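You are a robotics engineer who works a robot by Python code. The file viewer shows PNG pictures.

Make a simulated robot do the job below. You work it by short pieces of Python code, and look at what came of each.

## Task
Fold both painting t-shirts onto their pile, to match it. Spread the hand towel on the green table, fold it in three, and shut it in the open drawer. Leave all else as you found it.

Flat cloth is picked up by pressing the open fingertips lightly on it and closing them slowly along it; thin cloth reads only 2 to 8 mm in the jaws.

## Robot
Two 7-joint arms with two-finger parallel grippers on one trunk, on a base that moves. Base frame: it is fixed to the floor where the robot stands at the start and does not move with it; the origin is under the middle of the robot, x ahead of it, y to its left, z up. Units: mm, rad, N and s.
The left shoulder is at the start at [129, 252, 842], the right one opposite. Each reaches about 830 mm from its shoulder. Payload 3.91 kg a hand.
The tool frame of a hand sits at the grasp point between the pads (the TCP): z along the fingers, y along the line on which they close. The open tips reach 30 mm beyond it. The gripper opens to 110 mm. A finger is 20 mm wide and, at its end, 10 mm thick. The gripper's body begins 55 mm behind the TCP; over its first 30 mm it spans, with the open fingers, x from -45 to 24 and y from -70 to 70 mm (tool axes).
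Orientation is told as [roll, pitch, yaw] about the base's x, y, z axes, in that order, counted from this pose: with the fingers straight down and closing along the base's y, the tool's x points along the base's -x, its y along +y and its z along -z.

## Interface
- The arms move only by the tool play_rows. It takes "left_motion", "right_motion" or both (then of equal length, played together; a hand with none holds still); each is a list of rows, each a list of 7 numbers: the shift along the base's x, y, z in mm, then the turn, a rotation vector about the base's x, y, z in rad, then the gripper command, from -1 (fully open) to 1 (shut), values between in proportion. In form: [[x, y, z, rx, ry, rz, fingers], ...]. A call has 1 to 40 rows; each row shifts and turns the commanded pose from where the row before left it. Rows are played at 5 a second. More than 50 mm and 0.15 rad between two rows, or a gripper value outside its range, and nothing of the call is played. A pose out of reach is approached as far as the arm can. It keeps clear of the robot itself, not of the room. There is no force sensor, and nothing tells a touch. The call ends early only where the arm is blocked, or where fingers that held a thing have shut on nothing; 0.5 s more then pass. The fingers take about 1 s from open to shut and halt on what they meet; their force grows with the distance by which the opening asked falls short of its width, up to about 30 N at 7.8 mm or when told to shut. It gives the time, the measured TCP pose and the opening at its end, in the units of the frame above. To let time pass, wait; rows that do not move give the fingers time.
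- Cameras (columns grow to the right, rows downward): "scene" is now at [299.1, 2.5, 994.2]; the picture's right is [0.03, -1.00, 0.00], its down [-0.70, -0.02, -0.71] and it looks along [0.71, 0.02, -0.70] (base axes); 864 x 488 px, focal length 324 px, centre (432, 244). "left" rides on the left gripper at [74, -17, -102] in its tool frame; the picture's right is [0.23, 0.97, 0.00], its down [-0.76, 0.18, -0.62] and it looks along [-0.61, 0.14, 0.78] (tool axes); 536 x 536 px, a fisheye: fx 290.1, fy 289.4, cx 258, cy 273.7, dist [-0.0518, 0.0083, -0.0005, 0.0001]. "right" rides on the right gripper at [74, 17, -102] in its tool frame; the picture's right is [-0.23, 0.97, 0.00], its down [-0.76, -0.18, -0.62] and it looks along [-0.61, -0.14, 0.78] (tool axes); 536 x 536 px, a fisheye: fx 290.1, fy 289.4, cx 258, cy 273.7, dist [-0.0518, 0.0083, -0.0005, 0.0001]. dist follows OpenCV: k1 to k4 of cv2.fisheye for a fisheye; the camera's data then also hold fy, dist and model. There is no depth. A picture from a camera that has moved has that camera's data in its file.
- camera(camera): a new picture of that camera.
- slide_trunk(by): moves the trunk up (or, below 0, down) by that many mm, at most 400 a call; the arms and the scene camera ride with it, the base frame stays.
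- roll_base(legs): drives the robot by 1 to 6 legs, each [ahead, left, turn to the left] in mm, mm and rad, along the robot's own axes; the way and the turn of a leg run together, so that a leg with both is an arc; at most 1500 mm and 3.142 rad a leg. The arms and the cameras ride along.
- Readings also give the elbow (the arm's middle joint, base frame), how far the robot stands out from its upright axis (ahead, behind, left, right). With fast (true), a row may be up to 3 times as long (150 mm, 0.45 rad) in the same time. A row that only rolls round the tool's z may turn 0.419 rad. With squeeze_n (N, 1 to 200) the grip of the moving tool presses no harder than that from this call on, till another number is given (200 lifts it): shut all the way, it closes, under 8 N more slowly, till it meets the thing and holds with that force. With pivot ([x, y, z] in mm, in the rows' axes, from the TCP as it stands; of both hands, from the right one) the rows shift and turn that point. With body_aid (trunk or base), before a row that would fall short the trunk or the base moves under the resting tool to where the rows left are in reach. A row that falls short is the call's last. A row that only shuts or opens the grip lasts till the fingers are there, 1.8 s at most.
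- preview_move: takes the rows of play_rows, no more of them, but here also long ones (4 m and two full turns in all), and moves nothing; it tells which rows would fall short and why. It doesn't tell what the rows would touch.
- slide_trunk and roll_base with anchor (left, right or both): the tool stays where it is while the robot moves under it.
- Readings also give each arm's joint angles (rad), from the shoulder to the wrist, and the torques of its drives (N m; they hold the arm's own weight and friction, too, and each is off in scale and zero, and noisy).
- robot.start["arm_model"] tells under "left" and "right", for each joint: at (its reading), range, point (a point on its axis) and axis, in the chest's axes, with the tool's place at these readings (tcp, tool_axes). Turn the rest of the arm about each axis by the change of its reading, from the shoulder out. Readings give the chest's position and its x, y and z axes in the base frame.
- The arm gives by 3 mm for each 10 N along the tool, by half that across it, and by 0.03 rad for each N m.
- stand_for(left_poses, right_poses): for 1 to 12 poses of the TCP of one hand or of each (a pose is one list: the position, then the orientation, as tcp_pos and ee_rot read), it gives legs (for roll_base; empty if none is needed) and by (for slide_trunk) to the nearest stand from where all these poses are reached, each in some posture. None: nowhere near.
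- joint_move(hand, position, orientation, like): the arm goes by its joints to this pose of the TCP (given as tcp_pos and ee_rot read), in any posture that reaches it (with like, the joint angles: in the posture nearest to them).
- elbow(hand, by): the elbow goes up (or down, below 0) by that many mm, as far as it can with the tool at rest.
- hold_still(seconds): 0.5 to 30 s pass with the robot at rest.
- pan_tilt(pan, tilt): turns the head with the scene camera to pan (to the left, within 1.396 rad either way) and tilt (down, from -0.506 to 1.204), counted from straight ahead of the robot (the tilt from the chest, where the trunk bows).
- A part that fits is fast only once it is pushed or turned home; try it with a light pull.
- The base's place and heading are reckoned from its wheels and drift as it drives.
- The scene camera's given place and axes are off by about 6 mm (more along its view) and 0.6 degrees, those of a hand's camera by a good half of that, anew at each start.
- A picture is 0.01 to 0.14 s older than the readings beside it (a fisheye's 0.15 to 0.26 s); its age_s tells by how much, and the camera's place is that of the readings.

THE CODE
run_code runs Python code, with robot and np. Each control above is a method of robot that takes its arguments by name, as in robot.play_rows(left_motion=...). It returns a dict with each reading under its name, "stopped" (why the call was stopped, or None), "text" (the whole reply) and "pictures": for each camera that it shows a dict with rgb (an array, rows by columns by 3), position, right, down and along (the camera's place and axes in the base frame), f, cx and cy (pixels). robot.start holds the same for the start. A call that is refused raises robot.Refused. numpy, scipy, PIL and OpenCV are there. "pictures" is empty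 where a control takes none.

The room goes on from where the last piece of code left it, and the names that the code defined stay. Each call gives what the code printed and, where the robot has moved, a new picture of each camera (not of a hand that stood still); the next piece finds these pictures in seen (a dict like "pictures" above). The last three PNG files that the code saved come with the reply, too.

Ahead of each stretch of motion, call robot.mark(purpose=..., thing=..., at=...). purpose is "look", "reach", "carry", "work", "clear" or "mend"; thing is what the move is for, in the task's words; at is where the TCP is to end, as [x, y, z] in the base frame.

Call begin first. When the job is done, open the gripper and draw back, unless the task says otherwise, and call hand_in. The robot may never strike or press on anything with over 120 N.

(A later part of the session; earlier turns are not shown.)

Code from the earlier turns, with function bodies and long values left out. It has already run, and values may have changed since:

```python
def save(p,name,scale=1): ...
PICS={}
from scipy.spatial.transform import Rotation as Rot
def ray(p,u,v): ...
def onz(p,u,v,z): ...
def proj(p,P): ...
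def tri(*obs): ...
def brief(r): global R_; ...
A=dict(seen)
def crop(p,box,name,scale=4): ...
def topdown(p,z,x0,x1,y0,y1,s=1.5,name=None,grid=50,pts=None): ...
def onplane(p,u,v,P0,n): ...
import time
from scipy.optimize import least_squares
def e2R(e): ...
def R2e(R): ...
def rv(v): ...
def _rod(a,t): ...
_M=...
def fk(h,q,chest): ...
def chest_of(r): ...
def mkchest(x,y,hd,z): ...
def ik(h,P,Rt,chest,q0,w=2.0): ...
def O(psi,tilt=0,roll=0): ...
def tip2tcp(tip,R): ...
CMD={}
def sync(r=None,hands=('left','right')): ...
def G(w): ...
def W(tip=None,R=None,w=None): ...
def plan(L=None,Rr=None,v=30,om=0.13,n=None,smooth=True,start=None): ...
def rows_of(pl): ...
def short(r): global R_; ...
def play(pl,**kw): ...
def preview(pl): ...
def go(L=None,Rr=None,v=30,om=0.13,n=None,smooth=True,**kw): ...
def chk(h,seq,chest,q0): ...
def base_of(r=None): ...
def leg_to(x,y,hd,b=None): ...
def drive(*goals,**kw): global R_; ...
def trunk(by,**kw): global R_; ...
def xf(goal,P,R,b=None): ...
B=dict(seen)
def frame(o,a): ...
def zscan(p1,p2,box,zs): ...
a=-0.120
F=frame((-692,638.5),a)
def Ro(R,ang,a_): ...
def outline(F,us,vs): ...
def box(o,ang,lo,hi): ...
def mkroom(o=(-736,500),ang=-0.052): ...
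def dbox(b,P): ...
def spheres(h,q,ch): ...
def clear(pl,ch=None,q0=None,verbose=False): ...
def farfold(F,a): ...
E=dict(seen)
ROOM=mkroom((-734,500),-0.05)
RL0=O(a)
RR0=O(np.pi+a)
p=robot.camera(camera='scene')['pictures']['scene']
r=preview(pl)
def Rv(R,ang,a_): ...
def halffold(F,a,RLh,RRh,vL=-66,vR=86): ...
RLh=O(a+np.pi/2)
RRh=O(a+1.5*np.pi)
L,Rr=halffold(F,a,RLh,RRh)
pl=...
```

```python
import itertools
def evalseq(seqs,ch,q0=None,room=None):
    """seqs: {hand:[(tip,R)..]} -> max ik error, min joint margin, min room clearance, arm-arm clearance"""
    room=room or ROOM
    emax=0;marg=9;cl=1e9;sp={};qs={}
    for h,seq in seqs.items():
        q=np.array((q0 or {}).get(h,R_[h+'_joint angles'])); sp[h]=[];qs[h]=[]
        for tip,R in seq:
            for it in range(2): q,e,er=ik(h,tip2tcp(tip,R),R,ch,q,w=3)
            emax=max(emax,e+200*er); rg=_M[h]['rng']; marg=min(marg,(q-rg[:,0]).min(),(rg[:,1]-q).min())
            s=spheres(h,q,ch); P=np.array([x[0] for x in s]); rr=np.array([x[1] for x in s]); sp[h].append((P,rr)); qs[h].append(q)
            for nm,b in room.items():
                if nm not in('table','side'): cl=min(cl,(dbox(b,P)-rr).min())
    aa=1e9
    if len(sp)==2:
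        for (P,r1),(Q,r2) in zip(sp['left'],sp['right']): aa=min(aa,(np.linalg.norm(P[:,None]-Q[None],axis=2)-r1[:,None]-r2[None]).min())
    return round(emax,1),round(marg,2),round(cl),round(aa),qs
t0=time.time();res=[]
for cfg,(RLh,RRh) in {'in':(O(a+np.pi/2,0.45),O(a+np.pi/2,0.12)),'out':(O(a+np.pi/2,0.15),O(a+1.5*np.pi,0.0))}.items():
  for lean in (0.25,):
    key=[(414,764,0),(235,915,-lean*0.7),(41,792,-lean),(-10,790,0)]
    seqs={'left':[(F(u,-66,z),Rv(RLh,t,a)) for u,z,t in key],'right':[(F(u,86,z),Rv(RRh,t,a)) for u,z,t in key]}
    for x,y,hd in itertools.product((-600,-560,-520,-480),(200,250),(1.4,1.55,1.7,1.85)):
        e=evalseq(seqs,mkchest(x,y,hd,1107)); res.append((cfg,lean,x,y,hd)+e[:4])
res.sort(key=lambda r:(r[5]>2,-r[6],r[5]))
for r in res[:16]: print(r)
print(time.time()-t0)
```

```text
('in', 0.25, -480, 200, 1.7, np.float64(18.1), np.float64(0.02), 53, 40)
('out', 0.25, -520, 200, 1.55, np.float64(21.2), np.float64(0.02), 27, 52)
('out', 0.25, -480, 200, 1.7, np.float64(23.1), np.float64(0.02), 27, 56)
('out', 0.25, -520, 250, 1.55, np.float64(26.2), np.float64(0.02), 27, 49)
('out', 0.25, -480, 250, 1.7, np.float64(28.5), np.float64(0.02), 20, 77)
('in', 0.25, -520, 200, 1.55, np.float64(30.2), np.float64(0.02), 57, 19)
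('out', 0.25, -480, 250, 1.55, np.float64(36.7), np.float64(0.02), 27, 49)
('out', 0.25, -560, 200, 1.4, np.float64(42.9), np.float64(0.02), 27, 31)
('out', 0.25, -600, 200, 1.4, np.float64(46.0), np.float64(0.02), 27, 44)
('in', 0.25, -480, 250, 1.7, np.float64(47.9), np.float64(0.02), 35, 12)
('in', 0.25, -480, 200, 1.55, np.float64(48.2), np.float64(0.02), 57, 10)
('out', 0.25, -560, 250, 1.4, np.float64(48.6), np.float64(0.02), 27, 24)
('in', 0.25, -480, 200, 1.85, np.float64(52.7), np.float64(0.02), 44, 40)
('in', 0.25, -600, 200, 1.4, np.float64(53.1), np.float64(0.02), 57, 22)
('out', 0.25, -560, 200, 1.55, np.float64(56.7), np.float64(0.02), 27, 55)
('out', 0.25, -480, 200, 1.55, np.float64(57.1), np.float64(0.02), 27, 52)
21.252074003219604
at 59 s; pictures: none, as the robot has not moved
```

```python
t0=time.time();res=[]
for cfg,(RLh,RRh) in {'in':(O(a+np.pi/2,0.6),O(a+np.pi/2,0.3)),'out':(O(a+np.pi/2,0.3),O(a+1.5*np.pi,-0.25))}.items():
  for lean in (0.25,):
    key=[(414,764,0),(235,915,-lean*0.7),(41,792,-lean),(-10,790,0)]
    seqs={'left':[(F(u,-66,z),Rv(RLh,t,a)) for u,z,t in key],'right':[(F(u,86,z),Rv(RRh,t,a)) for u,z,t in key]}
    for x,y,hd in itertools.product((-540,-500,-460,-420),(80,120,160),(1.5,1.65,1.8,1.95)):
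        e=evalseq(seqs,mkchest(x,y,hd,1107)); res.append((cfg,lean,x,y,hd)+tuple(float(v) for v in e[:4]))
res.sort(key=lambda r:(r[5]>2,-r[6],r[5]))
for r in res[:16]: print(r)
print(time.time()-t0)
```

```text
('in', 0.25, -420, 160, 1.95, 8.4, 0.02, 61.0, 33.0)
('in', 0.25, -460, 160, 1.8, 14.2, 0.02, 85.0, 33.0)
('in', 0.25, -420, 120, 1.95, 15.3, 0.02, 87.0, 33.0)
('in', 0.25, -420, 160, 1.8, 15.6, 0.02, 84.0, 28.0)
('in', 0.25, -500, 120, 1.65, 15.8, 0.02, 92.0, 27.0)
('in', 0.25, -460, 120, 1.8, 15.8, 0.02, 92.0, 33.0)
('in', 0.25, -500, 160, 1.65, 17.1, 0.02, 72.0, 32.0)
('in', 0.25, -540, 160, 1.5, 18.5, 0.02, 63.0, 16.0)
('out', 0.25, -420, 160, 1.8, 19.1, 0.02, 30.0, 40.0)
('out', 0.25, -540, 160, 1.5, 19.9, 0.02, 30.0, 32.0)
('out', 0.25, -500, 120, 1.65, 22.1, 0.02, 30.0, 28.0)
('in', 0.25, -460, 80, 1.8, 22.4, 0.02, 92.0, 23.0)
('out', 0.25, -500, 160, 1.65, 22.7, 0.02, 30.0, 37.0)
('in', 0.25, -420, 80, 1.95, 24.0, 0.02, 92.0, 28.0)
('out', 0.25, -460, 160, 1.8, 28.1, 0.02, 30.0, 44.0)
('out', 0.25, -420, 160, 1.95, 30.9, 0.02, 30.0, 50.0)
38.397456884384155
at 59 s; pictures: none, as the robot has not moved
```

```python
RLh,RRh=O(a+np.pi/2,0.12),O(a+1.5*np.pi,0.0)
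def sq(key): return {'left':[(F(u,-66,z),Rv(RLh,t,a)) for u,z,t in key],'right':[(F(u,86,z),Rv(RRh,t,a)) for u,z,t in key]}
k1=[(414,820,0),(414,764,0),(305,900,-0.15)]; k2=[(125,900,-0.15),(41,792,-0.4),(-10,790,-0.1)]
for x,y,hd in [(-400,150,1.51),(-400,190,1.51),(-370,190,1.6),(-400,150,1.6),(-370,150,1.6),(-340,170,1.7),(-430,170,1.51)]:
    e=evalseq(sq(k1),mkchest(x,y,hd,1107)); q0={h:e[4][h][-1] for h in e[4]}
    e2=evalseq(sq(k2),mkchest(x-179,y+22,hd,1107),q0)
    print(x,y,hd,[float(v) for v in e[:4]],[float(v) for v in e2[:4]])
```

```text
-400 150 1.51 [0.0, 0.19, 36.0, 43.0] [31.5, 0.02, 23.0, 38.0]
-400 190 1.51 [0.0, 0.17, 36.0, 53.0] [8.5, 0.02, 23.0, 46.0]
-370 190 1.6 [0.0, 0.16, 36.0, 62.0] [1.4, 0.02, 23.0, 49.0]
-400 150 1.6 [0.0, 0.17, 36.0, 48.0] [0.0, 0.02, 23.0, 36.0]
-370 150 1.6 [0.0, 0.17, 36.0, 52.0] [23.7, 0.02, 23.0, 40.0]
-340 170 1.7 [0.0, 0.16, 36.0, 66.0] [2.3, 0.02, 23.0, 45.0]
-430 170 1.51 [0.0, 0.17, 36.0, 44.0] [0.0, 0.05, 23.0, 41.0]
at 59 s; pictures: none, as the robot has not moved
```

```python
robot.mark(purpose="reach",thing="red painting t-shirt",at=F(412,-66,797).tolist())
drive((-420,170,1.6))
pl=plan([W(F(300,-75,840),O(a+1.0,0.08)),W(F(414,-66,805),RLh,46)],[W(F(415,60,845),O(a+np.pi+1.0)),W(F(410,86,805),RRh,46)],v=30,om=0.13)
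clear(pl); r=preview(pl)
if 'every row is in reach' in r['text']: play(pl)
```

```text
t=61.0
  left tip [-616.3  549.7  830.6] open 44.2 err [0. 0. 0.] rot 0.000 elbow [-916.  462. 1086.] q [2.06, 0.88, -1.72, 2.35, 1.33, -1.45, -0.13]
  right tip [-302.6  505.7  830.7] open 43.9 err [0. 0. 0.] rot 0.000 elbow [  0. 518. 995.] q [1.7, 0.65, -1.34, 2.35, 1.38, -1.77, 0.14] 
  base [-418.4, 168.1, 1.598] chest [-419.6, 224.0, 1108.0]
left ik err 0.0 end q [1.89, -0.17, -1.64, 1.7, 1.25, -1.58, 1.73] elbow [-596.  553. 1032.] {}
right ik err 0.0 end q [1.8, 0.63, -1.41, 1.8, 1.34, -1.61, -1.85] elbow [  -3.  529. 1021.] {'shelf': (67, 'wrist', 10)}
arm-arm (50, 'wrist', 'fore', 12)
preview(13 rows): every row is in reach
t=64.0
  left tip [-288.8  523.2  804.7] open 44.2 err [ 0.1 -0.3 -0.3] rot 0.007 elbow [-595.  552. 1031.] q [1.89, -0.17, -1.64, 1.7, 1.24, -1.58, 1.73]
  right tip [-274.4  674.6  804.5] open 43.9 err [ 0.2 -0.1 -0.5] rot 0.007 elbow [  -4.  528. 1020.] q [1.8, 0.63, -1.41, 1.8, 1.34, -1.61, -1.86] 
  base [-418.1, 168.0, 1.598] chest [-420.0, 223.7, 1108.6] left joints allow a turn about the tool's z of: [4.712, -1.396] right joints allow a turn about the tool's z of: [4.887, -1.047]
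at 64 s; pictures: scene, right, left
```

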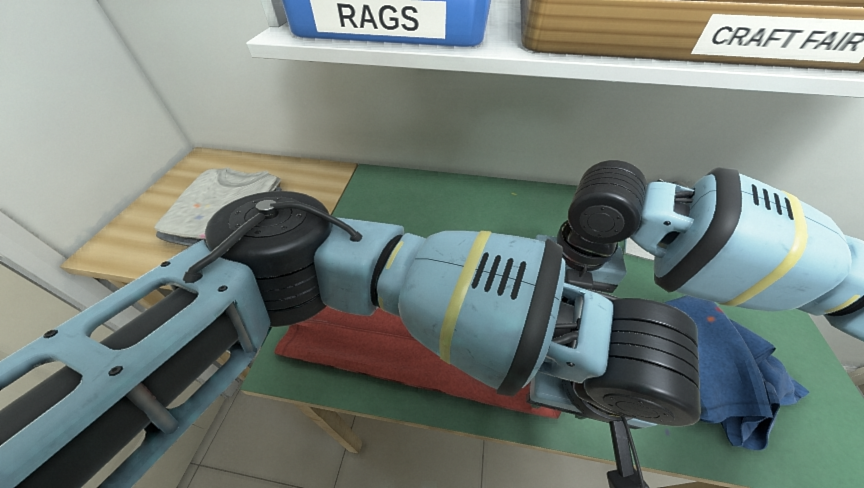

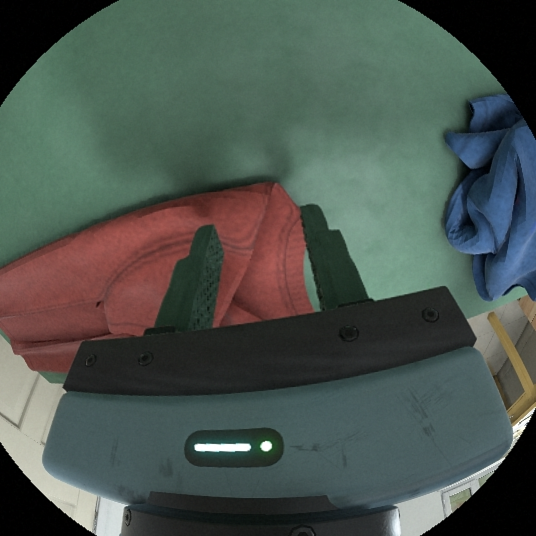

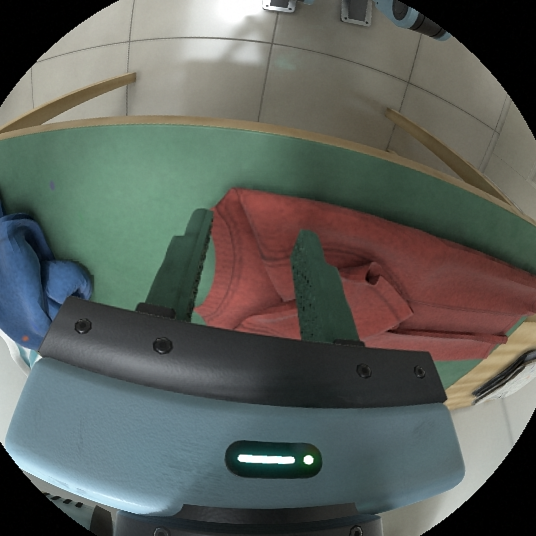

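```python
def pads(tip,R,w):
    out=[]
    for s in (-1,1):
        for x in (-10,10): out.append(np.array(tip)+R[:,1]*s*w/2+R[:,0]*x)
    return out
topdown(seen['left'],769,-400,-220,460,640,5,'a.png',grid=10,pts=pads(F(414,-66,765),RLh,44));
topdown(seen['right'],769,-400,-220,580,760,5,'b.png',grid=10,pts=pads(F(410,86,765),RRh,44));
```

```text
at 64 s; pictures: a.png, b.png
```

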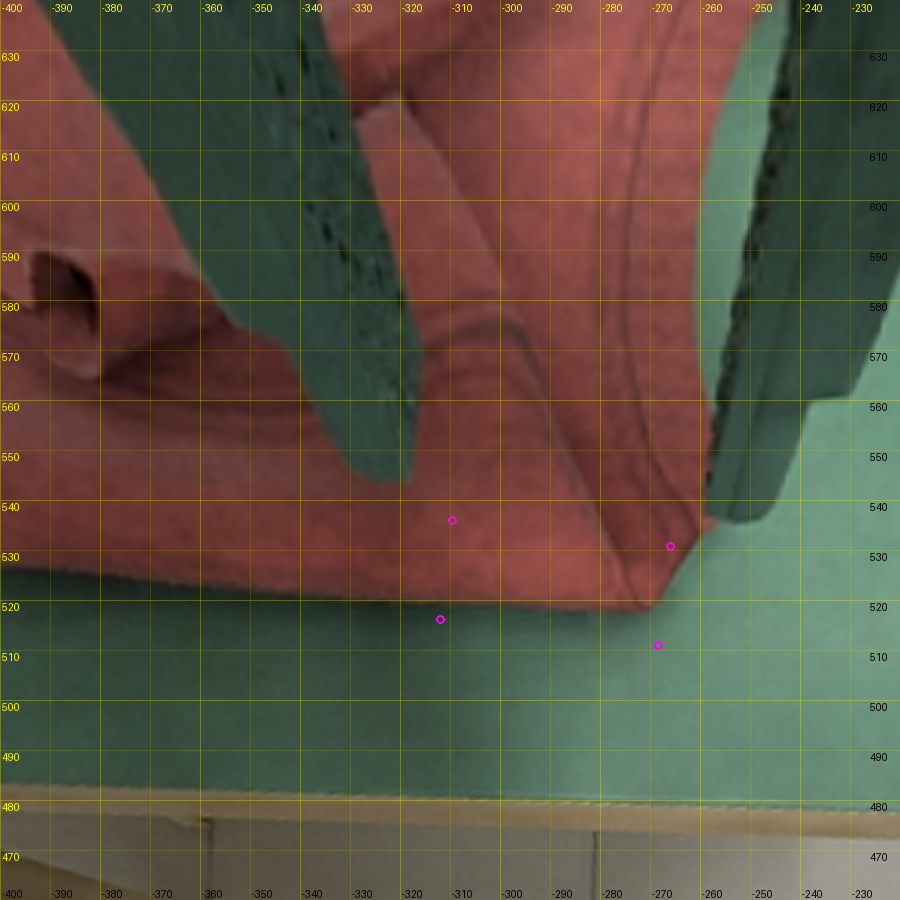

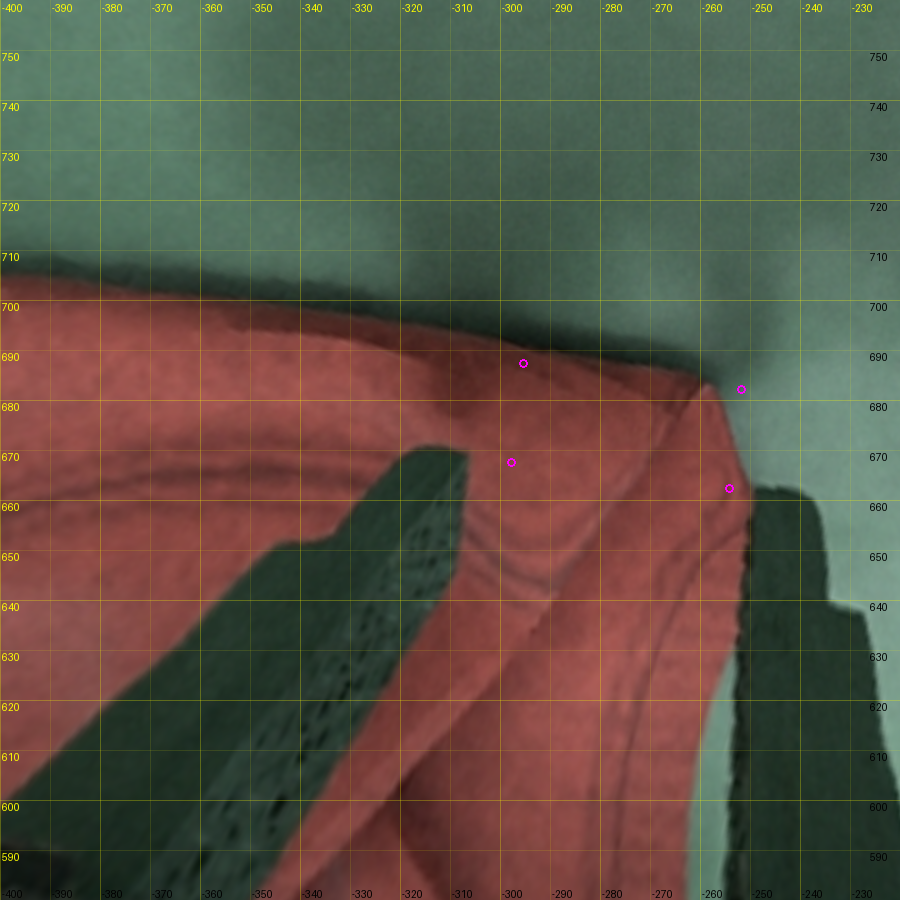

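```python
RLh=O(a+np.pi/2,0.15); RRh=O(a+1.5*np.pi,0.0)
r=go([W(F(418,-57,778),Rv(RLh,0.04,a)),W(F(418,-57,765.5))],[W(F(412,82,778),Rv(RRh,0.04,a)),W(F(412,82,764.5))],v=[14,7])
eL=r['left_tcp_pos'][2]-CMD['left']['p'][2]; eR=r['right_tcp_pos'][2]-CMD['right']['p'][2]
zL=765.5-max(0,2.2-eL); zR=764.5-max(0,2.2-eR); print(eL,eR,zL,zR)
if eL>0.6 and eR>0.6:
    r=go([W(F(405,-57,zL),w=14),W(F(400,-57,zL),w=0),W()],[W(F(399,82,zR),w=14),W(F(394,82,zR),w=0),W()],n=[5,1,1],smooth=False)
```

```text
t=65.7
  left tip [-283.5  531.9  766.4] open 44.6 err [0.3 0.1 1. ] rot 0.006 elbow [-582.  546. 1018.] q [1.86, -0.21, -1.72, 1.61, 1.2, -1.54, 1.71]
  right tip [-274.3  671.   766.4] open 43.6 err [-0.8  0.3  1.9] rot 0.014 elbow [  5. 517. 998.] q [1.72, 0.66, -1.42, 1.8, 1.28, -1.51, -1.88] 
  base [-418.1, 168.0, 1.598] chest [-420.1, 223.7, 1107.0] left joints allow a turn about the tool's z of: [2.793, -1.571] right joints allow a turn about the tool's z of: [5.061, -1.047]
0.9605950038904894 1.9239968001705847 764.2605950038904 764.2239968001705
t=67.2
  left tip [-300.   534.1  766.7] open 5.9 err [1.6 0.1 2.4] rot 0.006 elbow [-599.  550. 1018.] q [1.86, -0.16, -1.72, 1.67, 1.19, -1.54, 1.71]
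  right tip [-291.2  672.3  767.4] open 6.3 err [-0.3 -0.4  3.2] rot 0.004 elbow [-11. 526. 997.] q [1.73, 0.61, -1.42, 1.77, 1.27, -1.53, -1.85] 
  base [-418.1, 168.0, 1.598] chest [-419.9, 223.3, 1107.1] left joints allow a turn about the tool's z of: [4.538, -1.571] right joints allow a turn about the tool's z of: [5.061, -1.047]
at 67 s; pictures: scene, right, left
```

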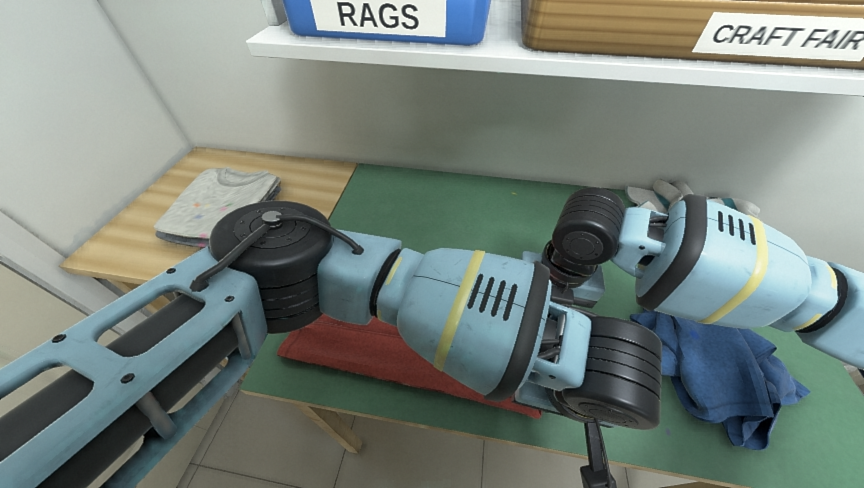

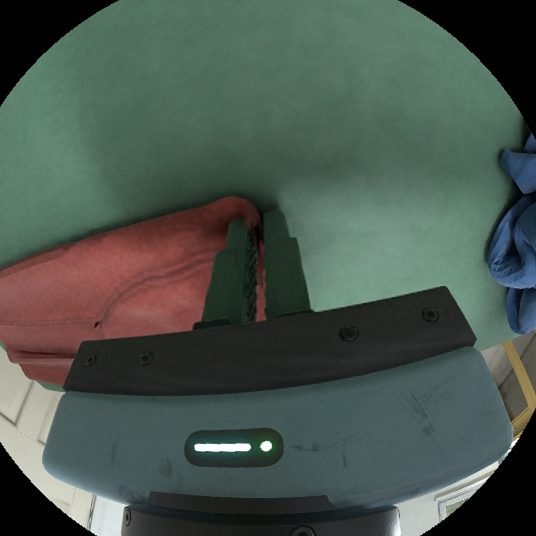

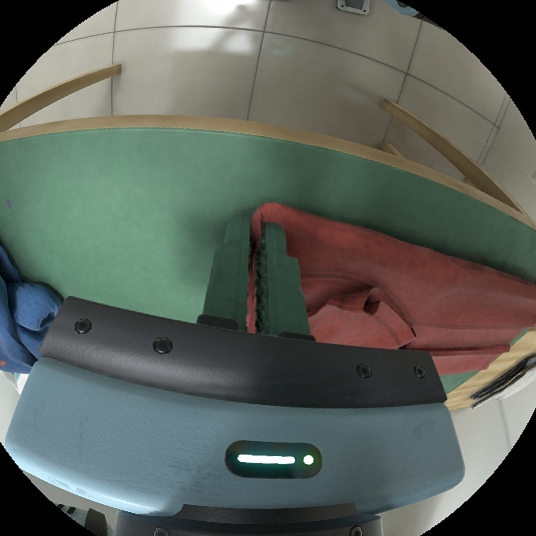

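```python
robot.mark(purpose="work",thing="red painting t-shirt",at=F(35,-57,820).tolist())
RRh2=O(a+1.5*np.pi,-0.08)
pl=plan([W(F(385,-57,812),Rv(RLh,-0.04,a)),W(F(350,-57,865),Rv(RLh,-0.1,a)),W(F(305,-57,897),Rv(RLh,-0.15,a))],[W(F(379,82,812),Rv(RRh,-0.04,a)),W(F(344,82,865),Rv(RRh2,-0.1,a)),W(F(299,82,897),Rv(RRh2,-0.15,a))],v=22)
clear(pl); r=preview(pl)
if 'every row is in reach' in r['text']:
    play(pl)
    b=base_of(); drive((b[0]-174,b[1]+21,b[2]))
```

```text
left ik err 0.0 end q [2.0, 0.25, -1.44, 2.1, 1.38, -1.58, 1.69] elbow [-735.  561. 1070.] {}
right ik err 0.0 end q [2.0, 0.24, -1.4, 1.59, 1.38, -1.86, -1.69] elbow [-129.  579. 1071.] {'shelf': (44, 'cam', 8)}
arm-arm (43, 'wrist', 'fore', 5)
preview(9 rows): every row is in reach
t=69.5
  left tip [-396.6  545.5  897.6] open 5.6 err [-0.6  0.1  0.6] rot 0.003 elbow [-736.  561. 1070.] q [2.0, 0.25, -1.44, 2.1, 1.38, -1.58, 1.69]
  right tip [-385.8  683.7  897. ] open 5.0 err [-0.3 -0.3  0. ] rot 0.006 elbow [-125.  580. 1093.] q [2.08, 0.25, -1.5, 1.59, 1.46, -1.78, -1.67] 
  base [-418.2, 168.0, 1.598] chest [-420.1, 224.0, 1107.0] left joints allow a turn about the tool's z of: [4.712, -1.396] right joints allow a turn about the tool's z of: [4.712, -1.222]
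t=71.8
  left tip [-573.1  567.5  897.3] open 5.6 err [0. 0. 0.] rot 0.000 elbow [-913.  584. 1070.] q [2.0, 0.25, -1.44, 2.1, 1.38, -1.58, 1.7]
  right tip [-562.1  706.1  896.6] open 5.0 err [0. 0. 0.] rot 0.000 elbow [-303.  601. 1093.] q [2.07, 0.25, -1.49, 1.59, 1.46, -1.78, -1.67] 
  base [-600.6, 191.9, 1.595] chest [-598.5, 246.1, 1106.9]
at 72 s; pictures: scene, right, left
```

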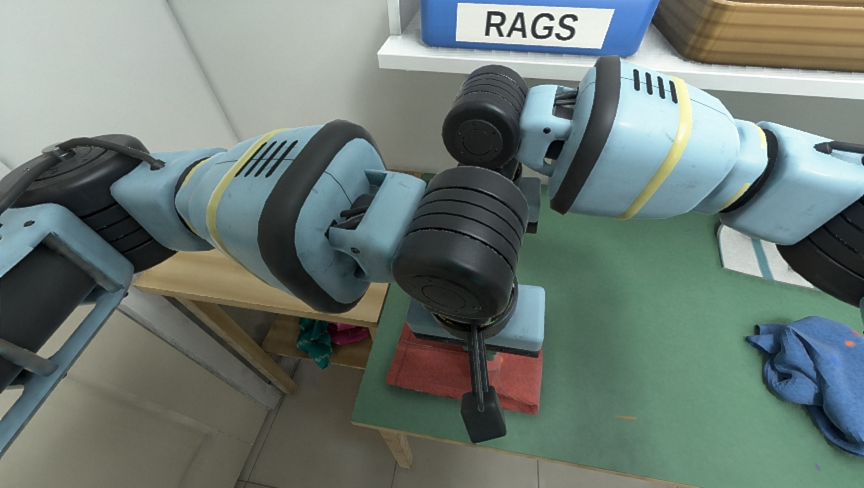

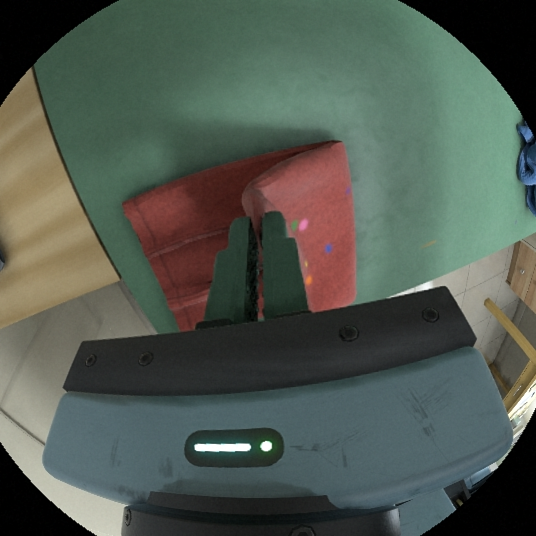

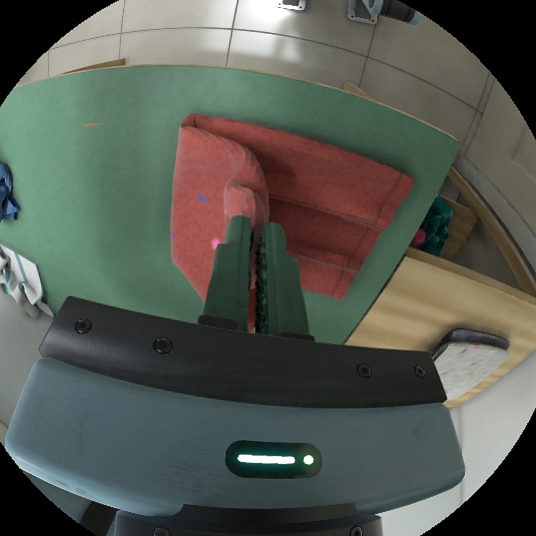

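```python
def uv(F,P):
    o=F(0,0,0);U=F(1,0,0)-o;V=F(0,1,0)-o; d=np.array(P)-o; return np.array([d@U,d@V])
S_=seen
print('hem near',uv(F,onz(S_['left'],413,179,769)),uv(F,onz(S_['scene'],387,384,769)))
print('hem far',uv(F,onz(S_['left'],342,298,769)),uv(F,onz(S_['right'],123,206,769)))
print('fold near',uv(F,onz(S_['left'],180,124,773)),uv(F,onz(S_['scene'],540,413,773)))
print('fold far',uv(F,onz(S_['left'],172,258,773)),uv(F,onz(S_['right'],344,143,773)))
print(uv(F,CMD['left']['p']+30*CMD['left']['R'][:,2]),uv(F,CMD['right']['p']+30*CMD['right']['R'][:,2]))
```

```text
hem near [  3.6 -75.8] [  6.5 -87.3]
hem far [  0.5 105.6] [ 2.2 91.4]
fold near [226.2 -58.4] [223.9 -73.9]
fold far [224.7 120.3] [226.2  94.2]
[126.5 -56.3] [120.8  82.7]
at 72 s; pictures: none, as the robot has not moved
```

```python
pl=plan([W(F(80,-58,858),Rv(RLh,-0.26,a)),W(F(55,-59,820),Rv(RLh,-0.35,a)),W(F(46,-59,793),Rv(RLh,-0.4,a))],[W(F(78,81,858),Rv(RRh2,-0.26,a)),W(F(55,80,820),Rv(RRh2,-0.35,a)),W(F(48,80,793),Rv(RRh2,-0.4,a))],v=16)
clear(pl); r=preview(pl)
if 'every row is in reach' in r['text']: play(pl)
```

```text
left ik err 0.0 end q [1.7, 0.69, -1.52, 2.25, 1.13, -1.19, 1.44] elbow [-1047.   507.   993.] {'handle': (40, 'elbow', 8)}
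right ik err 0.0 end q [1.95, -0.17, -1.7, 1.06, 1.35, -1.79, -1.77] elbow [-441.  586. 1047.] {'shelf': (42, 'wrist', 0)}
arm-arm (42, 'body', 'fore', 8)
preview(9 rows): every row is in reach
t=74.3
  left tip [-654.8  574.5  793.2] open 5.6 err [-1.4  0.1  0.2] rot 0.006 elbow [-1048.   506.   993.] q [1.7, 0.69, -1.51, 2.25, 1.12, -1.19, 1.44]
  right tip [-635.3  712.3  793.4] open 5.0 err [-0.5  0.1  0.5] rot 0.005 elbow [-442.  586. 1045.] q [1.94, -0.17, -1.69, 1.06, 1.33, -1.79, -1.77] 
  base [-601.0, 191.9, 1.595] chest [-599.2, 245.8, 1107.3] left joints allow a turn about the tool's z of: [5.236, -2.094] right joints allow a turn about the tool's z of: [4.887, -1.222]
at 74 s; pictures: scene, right, left
```

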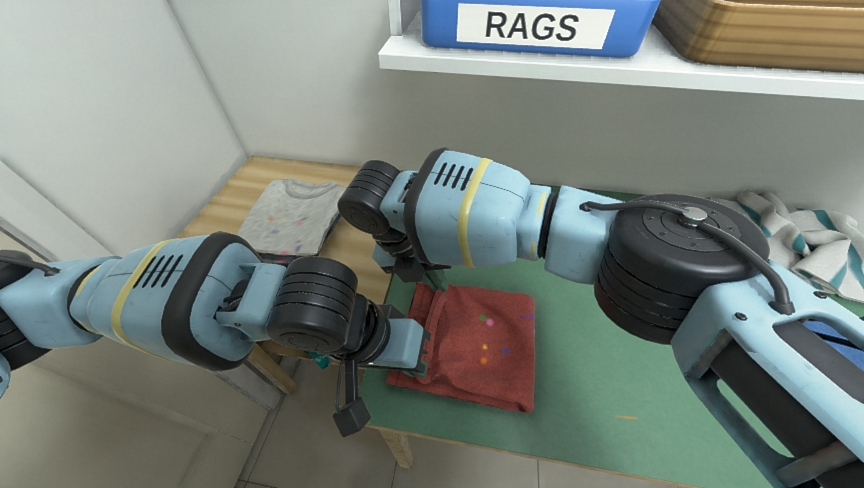

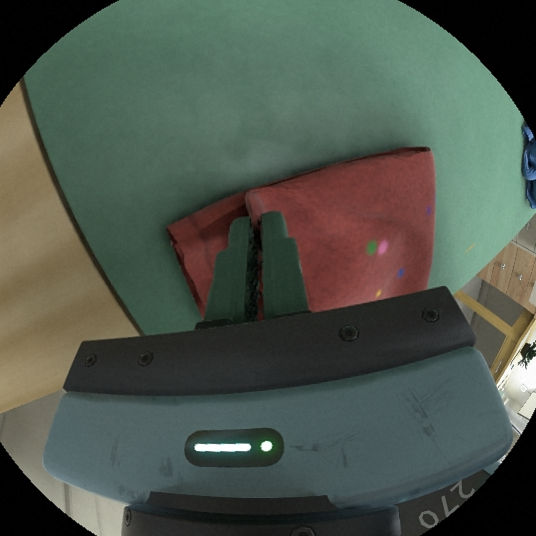

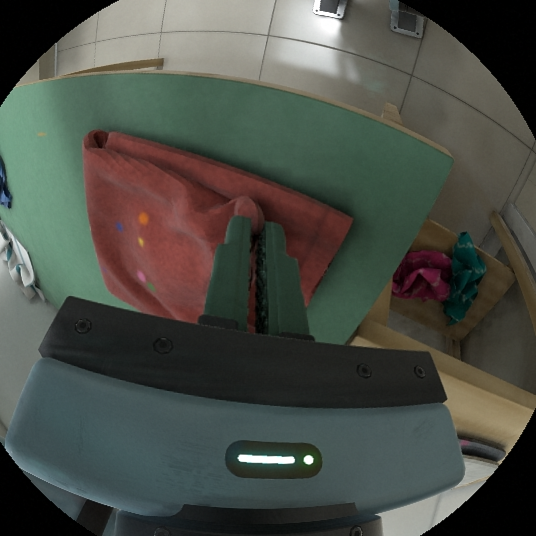

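```python
S_=seen
print('hem near',uv(F,onz(S_['left'],353,218,769)),uv(F,onz(S_['scene'],387,384,769)))
print('hem far',uv(F,onz(S_['right'],167,229,769)))
print('fold near',uv(F,onz(S_['left'],85,138,774)),uv(F,onz(S_['scene'],533,412,774)))
print('fold far',uv(F,onz(S_['scene'],534,296,774)),uv(F,onz(S_['right'],431,149,774)))
topdown(seen['scene'],778,-760,-420,480,780,4,'a.png',pts=outline(F,[0,100,215],[-82,0,97]));
```

```text
hem near [  3.4 -77. ] [  5.9 -87.5]
hem far [ 4.  90.3]
fold near [217.4 -62.6] [213.9 -75.3]
fold far [207.5 114.7] [223.9  90.5]
at 74 s; pictures: a.png
```

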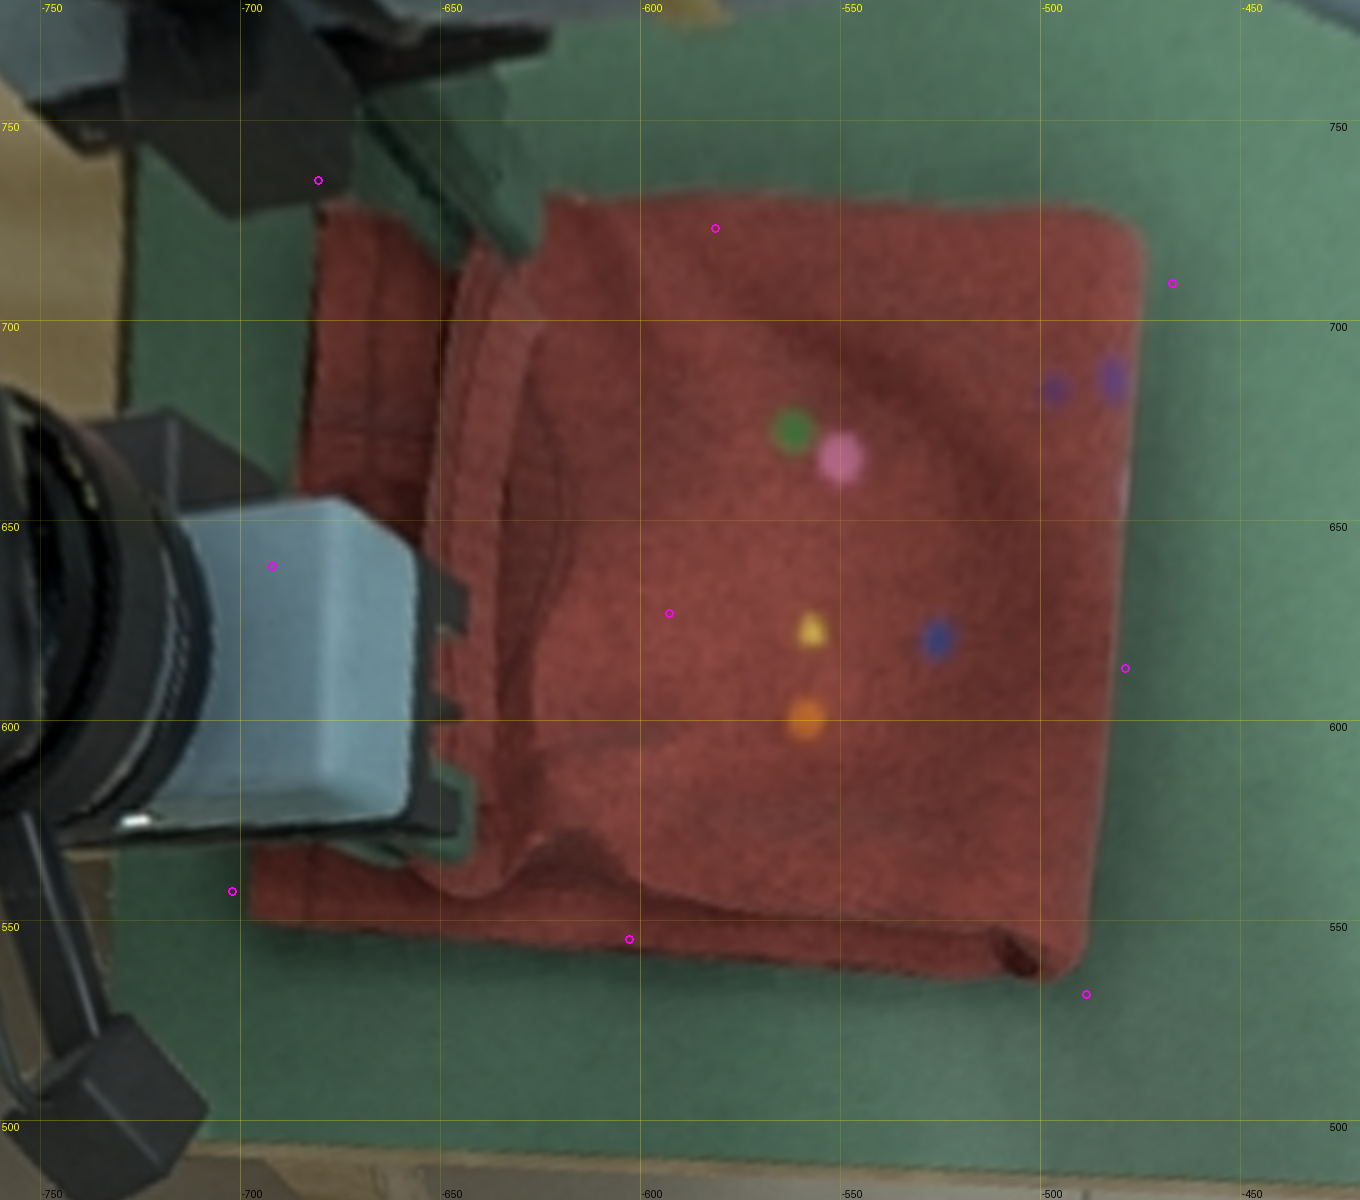

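```python
robot.mark(purpose="clear",thing="red painting t-shirt",at=F(0,-70,860).tolist())
L=[W(F(45,-65,790)),W(w=22),W(F(15,-65,786),Rv(RLh,-0.25,a)),W(F(-10,-65,786),Rv(RLh,-0.1,a)),W(F(-10,-68,825),Rv(RLh,0.0,a),w=44)]
Rr=[W(F(47,74,790)),W(w=22),W(F(17,74,786),Rv(RRh2,-0.25,a)),W(F(-8,74,786),Rv(RRh2,-0.1,a)),W(F(-8,80,825),Rv(RRh2,0.0,a),w=44)]
pl=plan(L,Rr,v=12,om=0.08,n=[2,1,None,None,3])
clear(pl); r=preview(pl)
if 'every row is in reach' in r['text']: play(pl)
```

```text
left ik err 0.0 end q [1.89, 0.6, -1.56, 2.29, 1.22, -1.6, 1.54] elbow [-1023.   538.  1038.] {'handle': (38, 'elbow', 1)}
right ik err 0.0 end q [1.94, -0.05, -1.52, 1.24, 1.33, -1.56, -1.7] elbow [-403.  595. 1048.] {'shelf': (59, 'wrist', 11)}
arm-arm (42, 'body', 'fore', 0)
preview(12 rows): every row is in reach
t=77.5
  left tip [-711.6  572.   824.9] open 43.9 err [-1.5 -0.2 -0.1] rot 0.002 elbow [-1024.   537.  1038.] q [1.89, 0.61, -1.56, 2.29, 1.23, -1.6, 1.53]
  right tip [-691.2  718.5  825.3] open 43.6 err [-0.9 -0.4  0.3] rot 0.004 elbow [-404.  596. 1050.] q [1.95, -0.05, -1.53, 1.24, 1.33, -1.56, -1.7] 
  base [-601.0, 191.9, 1.595] chest [-599.5, 245.9, 1106.6] left joints allow a turn about the tool's z of: [4.712, -1.571] right joints allow a turn about the tool's z of: [5.061, -1.222]
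at 77 s; pictures: scene, right, left
```

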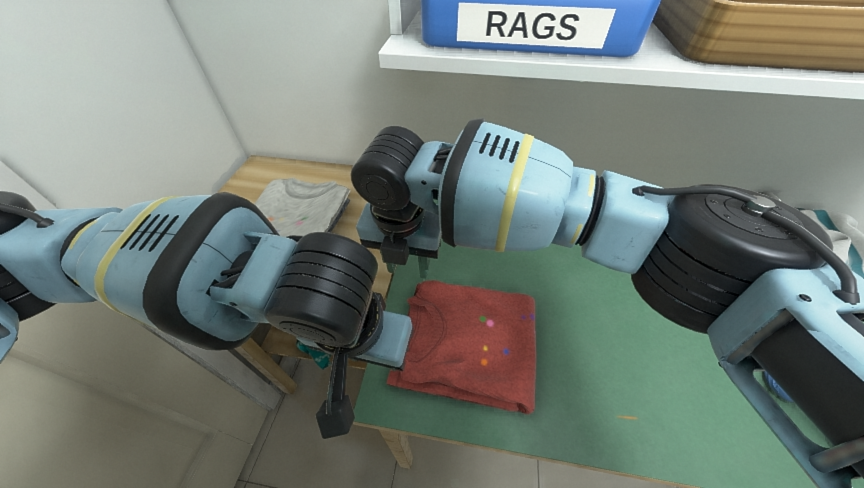

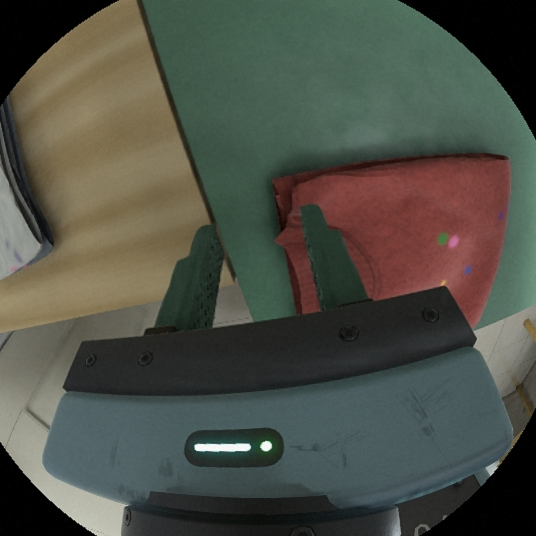

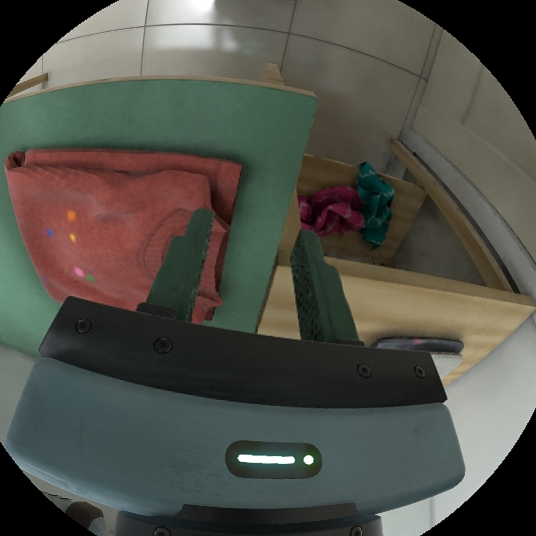

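```python
P1=dict(seen); PICS['P1']=P1
print('right knee',tri((B['right'],408,166),(B['left'],85,152)),'left knee',tri((B['right'],400,90),(B['left'],86,220)),'base y 116')
print('handle base',tri((A['scene'],82,229),(A['left'],518,313)))
print('handle end',onplane(A['scene'],34,251,(-1180,0,0),(1,0,0)))
print('side table FL',onz(P1['left'],534,303,765),onz(E['scene'],33,317,765),'BL',onz(P1['scene'],248,156,765))
print('pile near corners',onz(P1['left'],464,345,770),onz(P1['right'],54,246,770))
topdown(E['scene'],797,-1100,-820,700,1020,3,'a.png',grid=20);
topdown(P1['scene'],778,-760,-420,480,780,3,'b.png',pts=outline(F,[0,100,215],[-82,0,97]));
topdown(P1['right'],775,-760,-420,480,780,3,'c.png',pts=outline(F,[0,100,215],[-82,0,97]));
```

```text
right knee (array([-606. ,  193.8,  415.9]), [5.380669217623033, 5.380669217623076]) left knee (array([-407.6,  179.7,  428.9]), [1.3335143390584374, 1.3335143390584308]) base y 116
handle base (array([-1289.1,   601.4,   982.6]), [9.539365106353513, 9.5393651063536])
handle end [-1180.    442.9  1014.2]
side table FL [-1174.5   673.2   765. ] [-1185.4   662.7   765. ] BL [-1192.5  1081.6   765. ]
pile near corners [-1068.4   783.7   770. ] [-884.8  751.1  770. ]
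at 77 s; pictures: a.png, b.png, c.png
```

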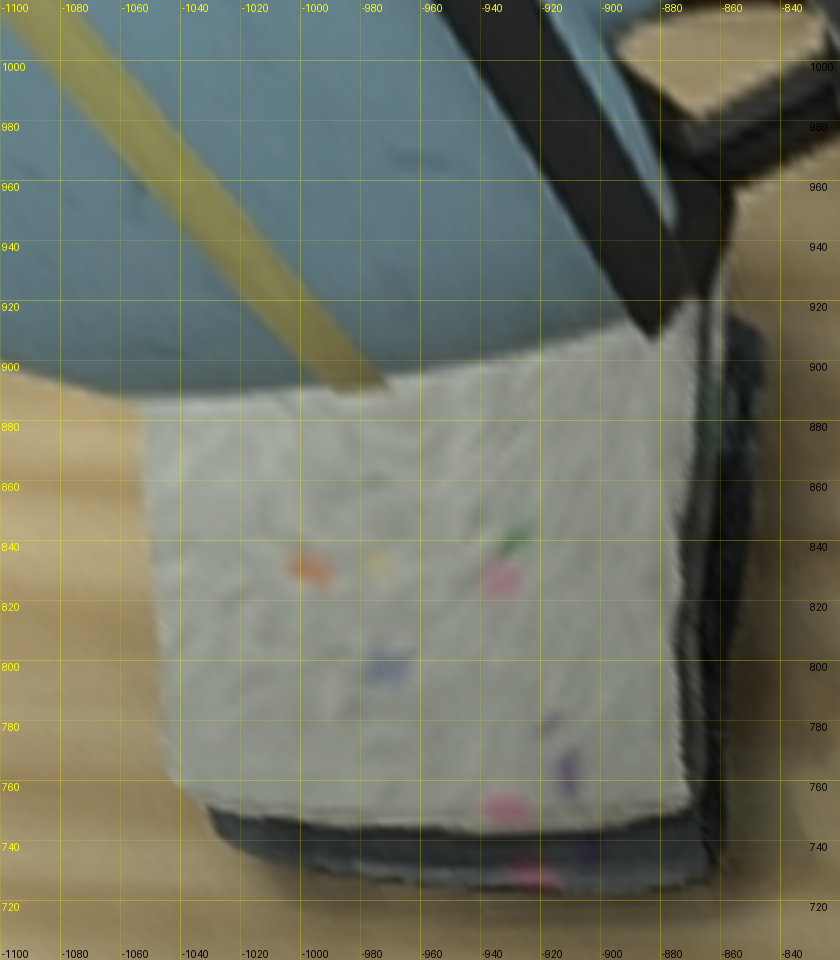

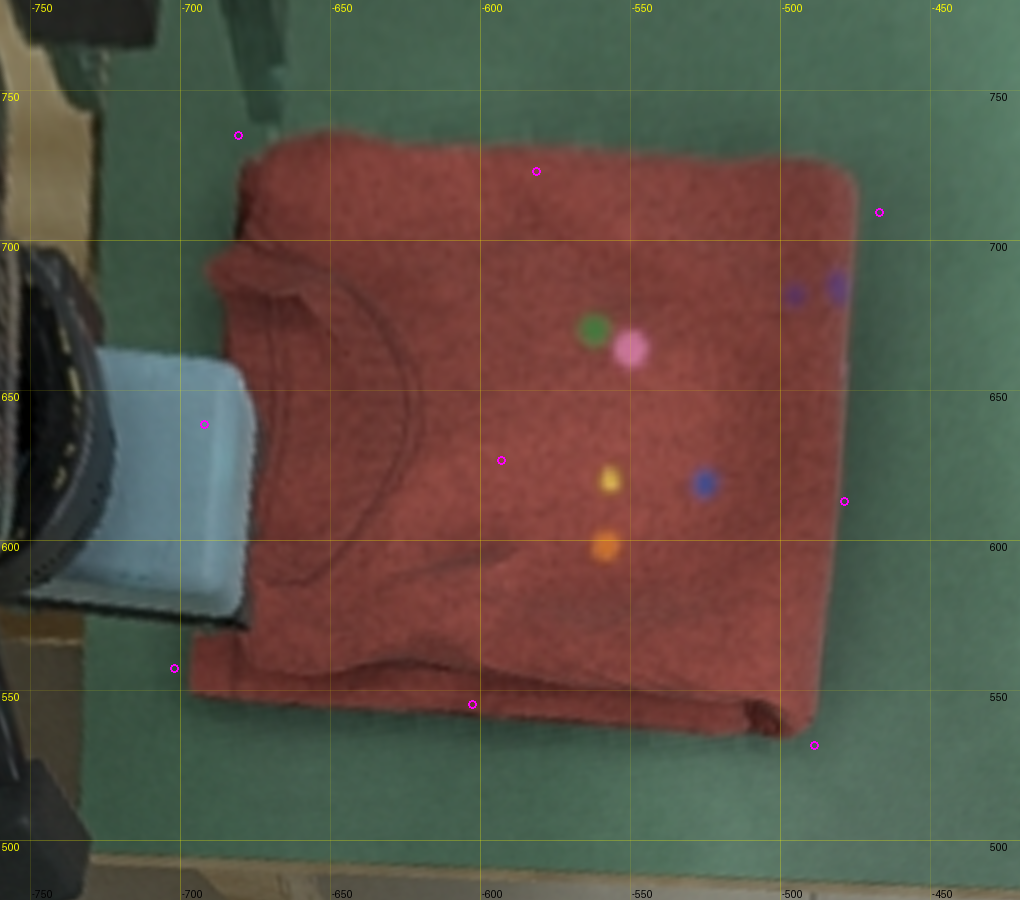

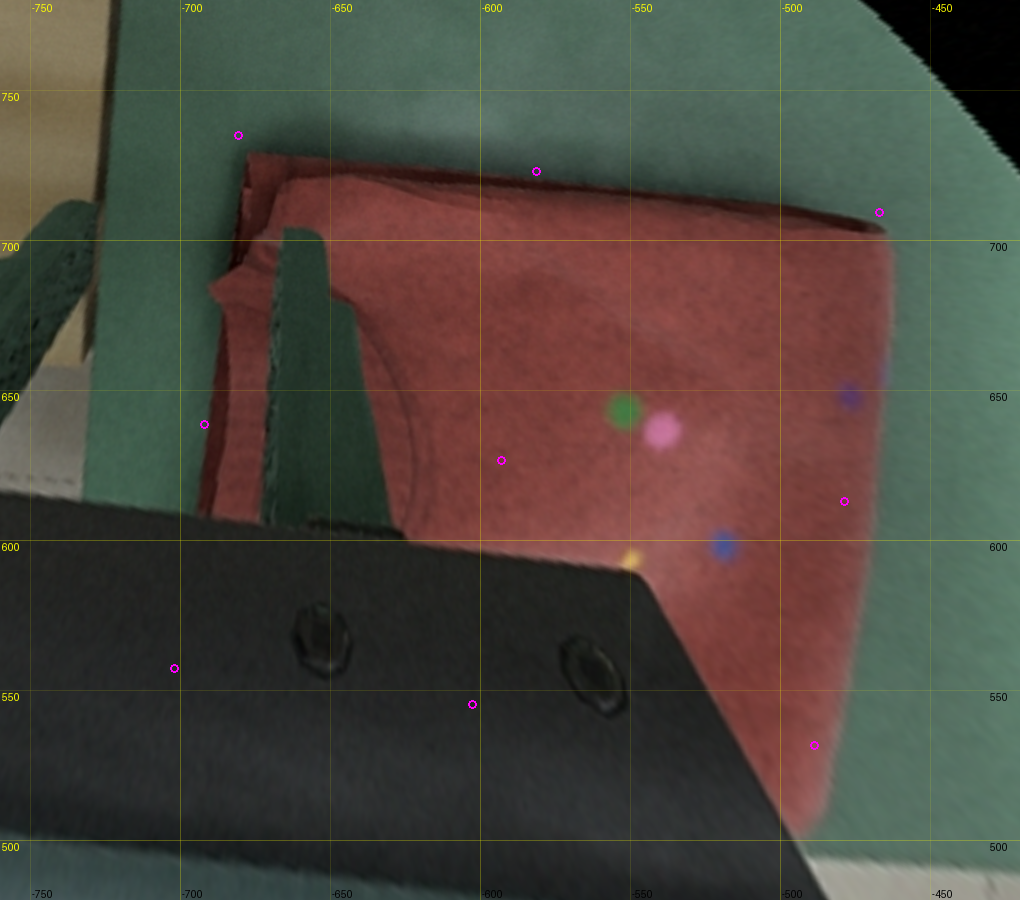

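```python
print('top',tri((P1['scene'],490,323),(P1['right'],453,241),(P1['left'],79,272)))
ROOM['handle']=box((-734,500),-0.05,(-500,-120,970),(-430,60,1060))
def ik_el(h,P,Rt,chest,q0,zel):
    m=_M[h];lo=m['rng'][:,0]+0.02;hi=m['rng'][:,1]-0.02
    q0=np.clip(q0,lo+1e-3,hi-1e-3)
    def res(q):
        p,R,pts=fk(h,q,chest)
        return np.r_[p-P,200*Rot.from_matrix(R@Rt.T).as_rotvec(),0.1*(pts[3][2]-zel),0.5*(q-q0)]
    return least_squares(res,q0,bounds=(lo,hi),max_nfev=100).x
ap=-np.pi/2   # packet's u axis on the pile points toward me
PLh,PRh=O(ap+np.pi/2,0.15),O(ap+1.5*np.pi,0.08)
keyp=[(985,1000,1.0),(930,935,0.85),(850,870,0.6),(785,818,0.45),(735,815,0.2)]
def sqp(cx=-963): return {'left':[(np.array([cx-68,y,z]),Rv(PLh,t,ap)) for y,z,t in keyp],'right':[(np.array([cx+68,y,z]),Rv(PRh,t,ap)) for y,z,t in keyp]}
res=[]
for zc in (1107,1207):
  for x,y,hd in itertools.product((-760,-700),(230,290),(1.75,1.9,2.05)):
    ch=mkchest(x,y,hd,zc); s=sqp()
    for dz in (-150,-60):
        q0={h:ik_el(h,tip2tcp(*s[h][0]),s[h][0][1],ch,np.array([1.5,0.3,-1.0,1.3,1.0,-0.8,-0.8]),zc+dz) for h in s}
        e=evalseq(s,ch,q0); res.append((zc,x,y,hd,dz)+tuple(float(v) for v in e[:4]))
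res.sort(key=lambda r:(r[5]>2,-r[7]))
for r in res[:20]: print(r)
```

```text
top (array([-554.2,  654.4,  796.8]), [2.7208935650247215, 0.8634688159532337, 2.8617412930154216])
(1207, -700, 230, 1.9, -150, 0.0, 0.1, 33.0, 74.0)
(1107, -700, 230, 2.05, -150, 0.0, 0.02, 27.0, 74.0)
(1107, -760, 230, 2.05, -150, 0.0, 0.02, 19.0, 74.0)
(1107, -700, 230, 1.75, -150, 0.0, 0.02, 13.0, 74.0)
(1107, -760, 230, 1.9, -150, 0.0, 0.02, 12.0, 74.0)
(1207, -760, 230, 1.9, -150, 0.0, 0.2, 11.0, 74.0)
(1107, -700, 290, 2.05, -150, 0.0, 0.02, 9.0, 74.0)
(1107, -760, 290, 2.05, -150, 0.0, 0.02, 4.0, 74.0)
(1107, -700, 290, 1.9, -150, 0.0, 0.02, -8.0, 74.0)
(1107, -700, 230, 2.05, -60, 0.0, 0.04, -24.0, 74.0)
(1107, -760, 230, 2.05, -60, 0.0, 0.16, -27.0, 74.0)
(1207, -700, 230, 1.9, -60, 0.0, 0.42, -28.0, 74.0)
(1207, -700, 290, 2.05, -150, 0.0, 0.2, -29.0, 74.0)
(1107, -760, 290, 1.9, -150, 0.0, 0.02, -42.0, 74.0)
(1207, -760, 290, 2.05, -150, 0.0, 0.21, -43.0, 74.0)
(1207, -700, 290, 2.05, -60, 0.0, 0.47, -46.0, 74.0)
(1207, -700, 230, 1.75, -150, 0.7, 0.02, -48.0, 74.0)
(1207, -700, 230, 1.75, -60, 0.1, 0.02, -54.0, 74.0)
(1107, -700, 290, 1.75, -150, 0.0, 0.02, -55.0, 74.0)
(1107, -760, 230, 1.75, -60, 0.0, 0.16, -62.0, 74.0)
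at 77 s; pictures: none, as the robot has not moved
```

```python
robot.mark(purpose="reach",thing="folded red t-shirt",at=F(196,-55,797).tolist())
RLh=O(a+np.pi/2,0.15); RRh=O(a+1.5*np.pi,0.0)
pl=plan([W(F(110,-60,832),Rv(RLh,0.05,a),48),W(F(198,-55,815),Rv(RLh,0.1,a))],[W(F(110,82,832),Rv(RRh,0.05,a),48),W(F(198,82,815),Rv(RRh,0.1,a))],v=28)
clear(pl); r=preview(pl)
if 'every row is in reach' in r['text']:
    play(pl)
    C={k:robot.camera(camera=k)['pictures'][k] for k in ('left','right')}
    topdown(C['left'],778,-600,-420,490,670,4,'a.png',grid=10,pts=pads(F(198,-55,765),RLh,48));
    topdown(C['right'],778,-600,-420,600,780,4,'b.png',grid=10,pts=pads(F(198,82,765),RRh,48));
```

```text
left ik err 0.0 end q [1.9, -0.13, -1.61, 1.74, 1.24, -1.71, 1.7] elbow [-788.  578. 1031.] {}
right ik err 0.0 end q [1.86, 0.62, -1.46, 1.81, 1.41, -1.49, -1.82] elbow [-188.  556. 1034.] {'shelf': (46, 'wrist', 4)}
arm-arm (48, 'wrist', 'fore', 8)
preview(9 rows): every row is in reach
t=80.0
  left tip [-503.3  560.2  815.1] open 47.9 err [-1.3  0.   0.1] rot 0.002 elbow [-790.  578. 1032.] q [1.89, -0.12, -1.61, 1.74, 1.24, -1.71, 1.7]
  right tip [-486.   695.8  814.6] open 46.9 err [-0.5 -0.4 -0.4] rot 0.003 elbow [-188.  557. 1036.] q [1.87, 0.61, -1.48, 1.81, 1.41, -1.49, -1.81] 
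  base [-601.0, 191.9, 1.595] chest [-599.1, 245.9, 1107.6] left joints allow a turn about the tool's z of: [4.712, -1.396] right joints allow a turn about the tool's z of: [4.887, -1.047]
at 80 s; pictures: scene, right, left, a.png, b.png
```

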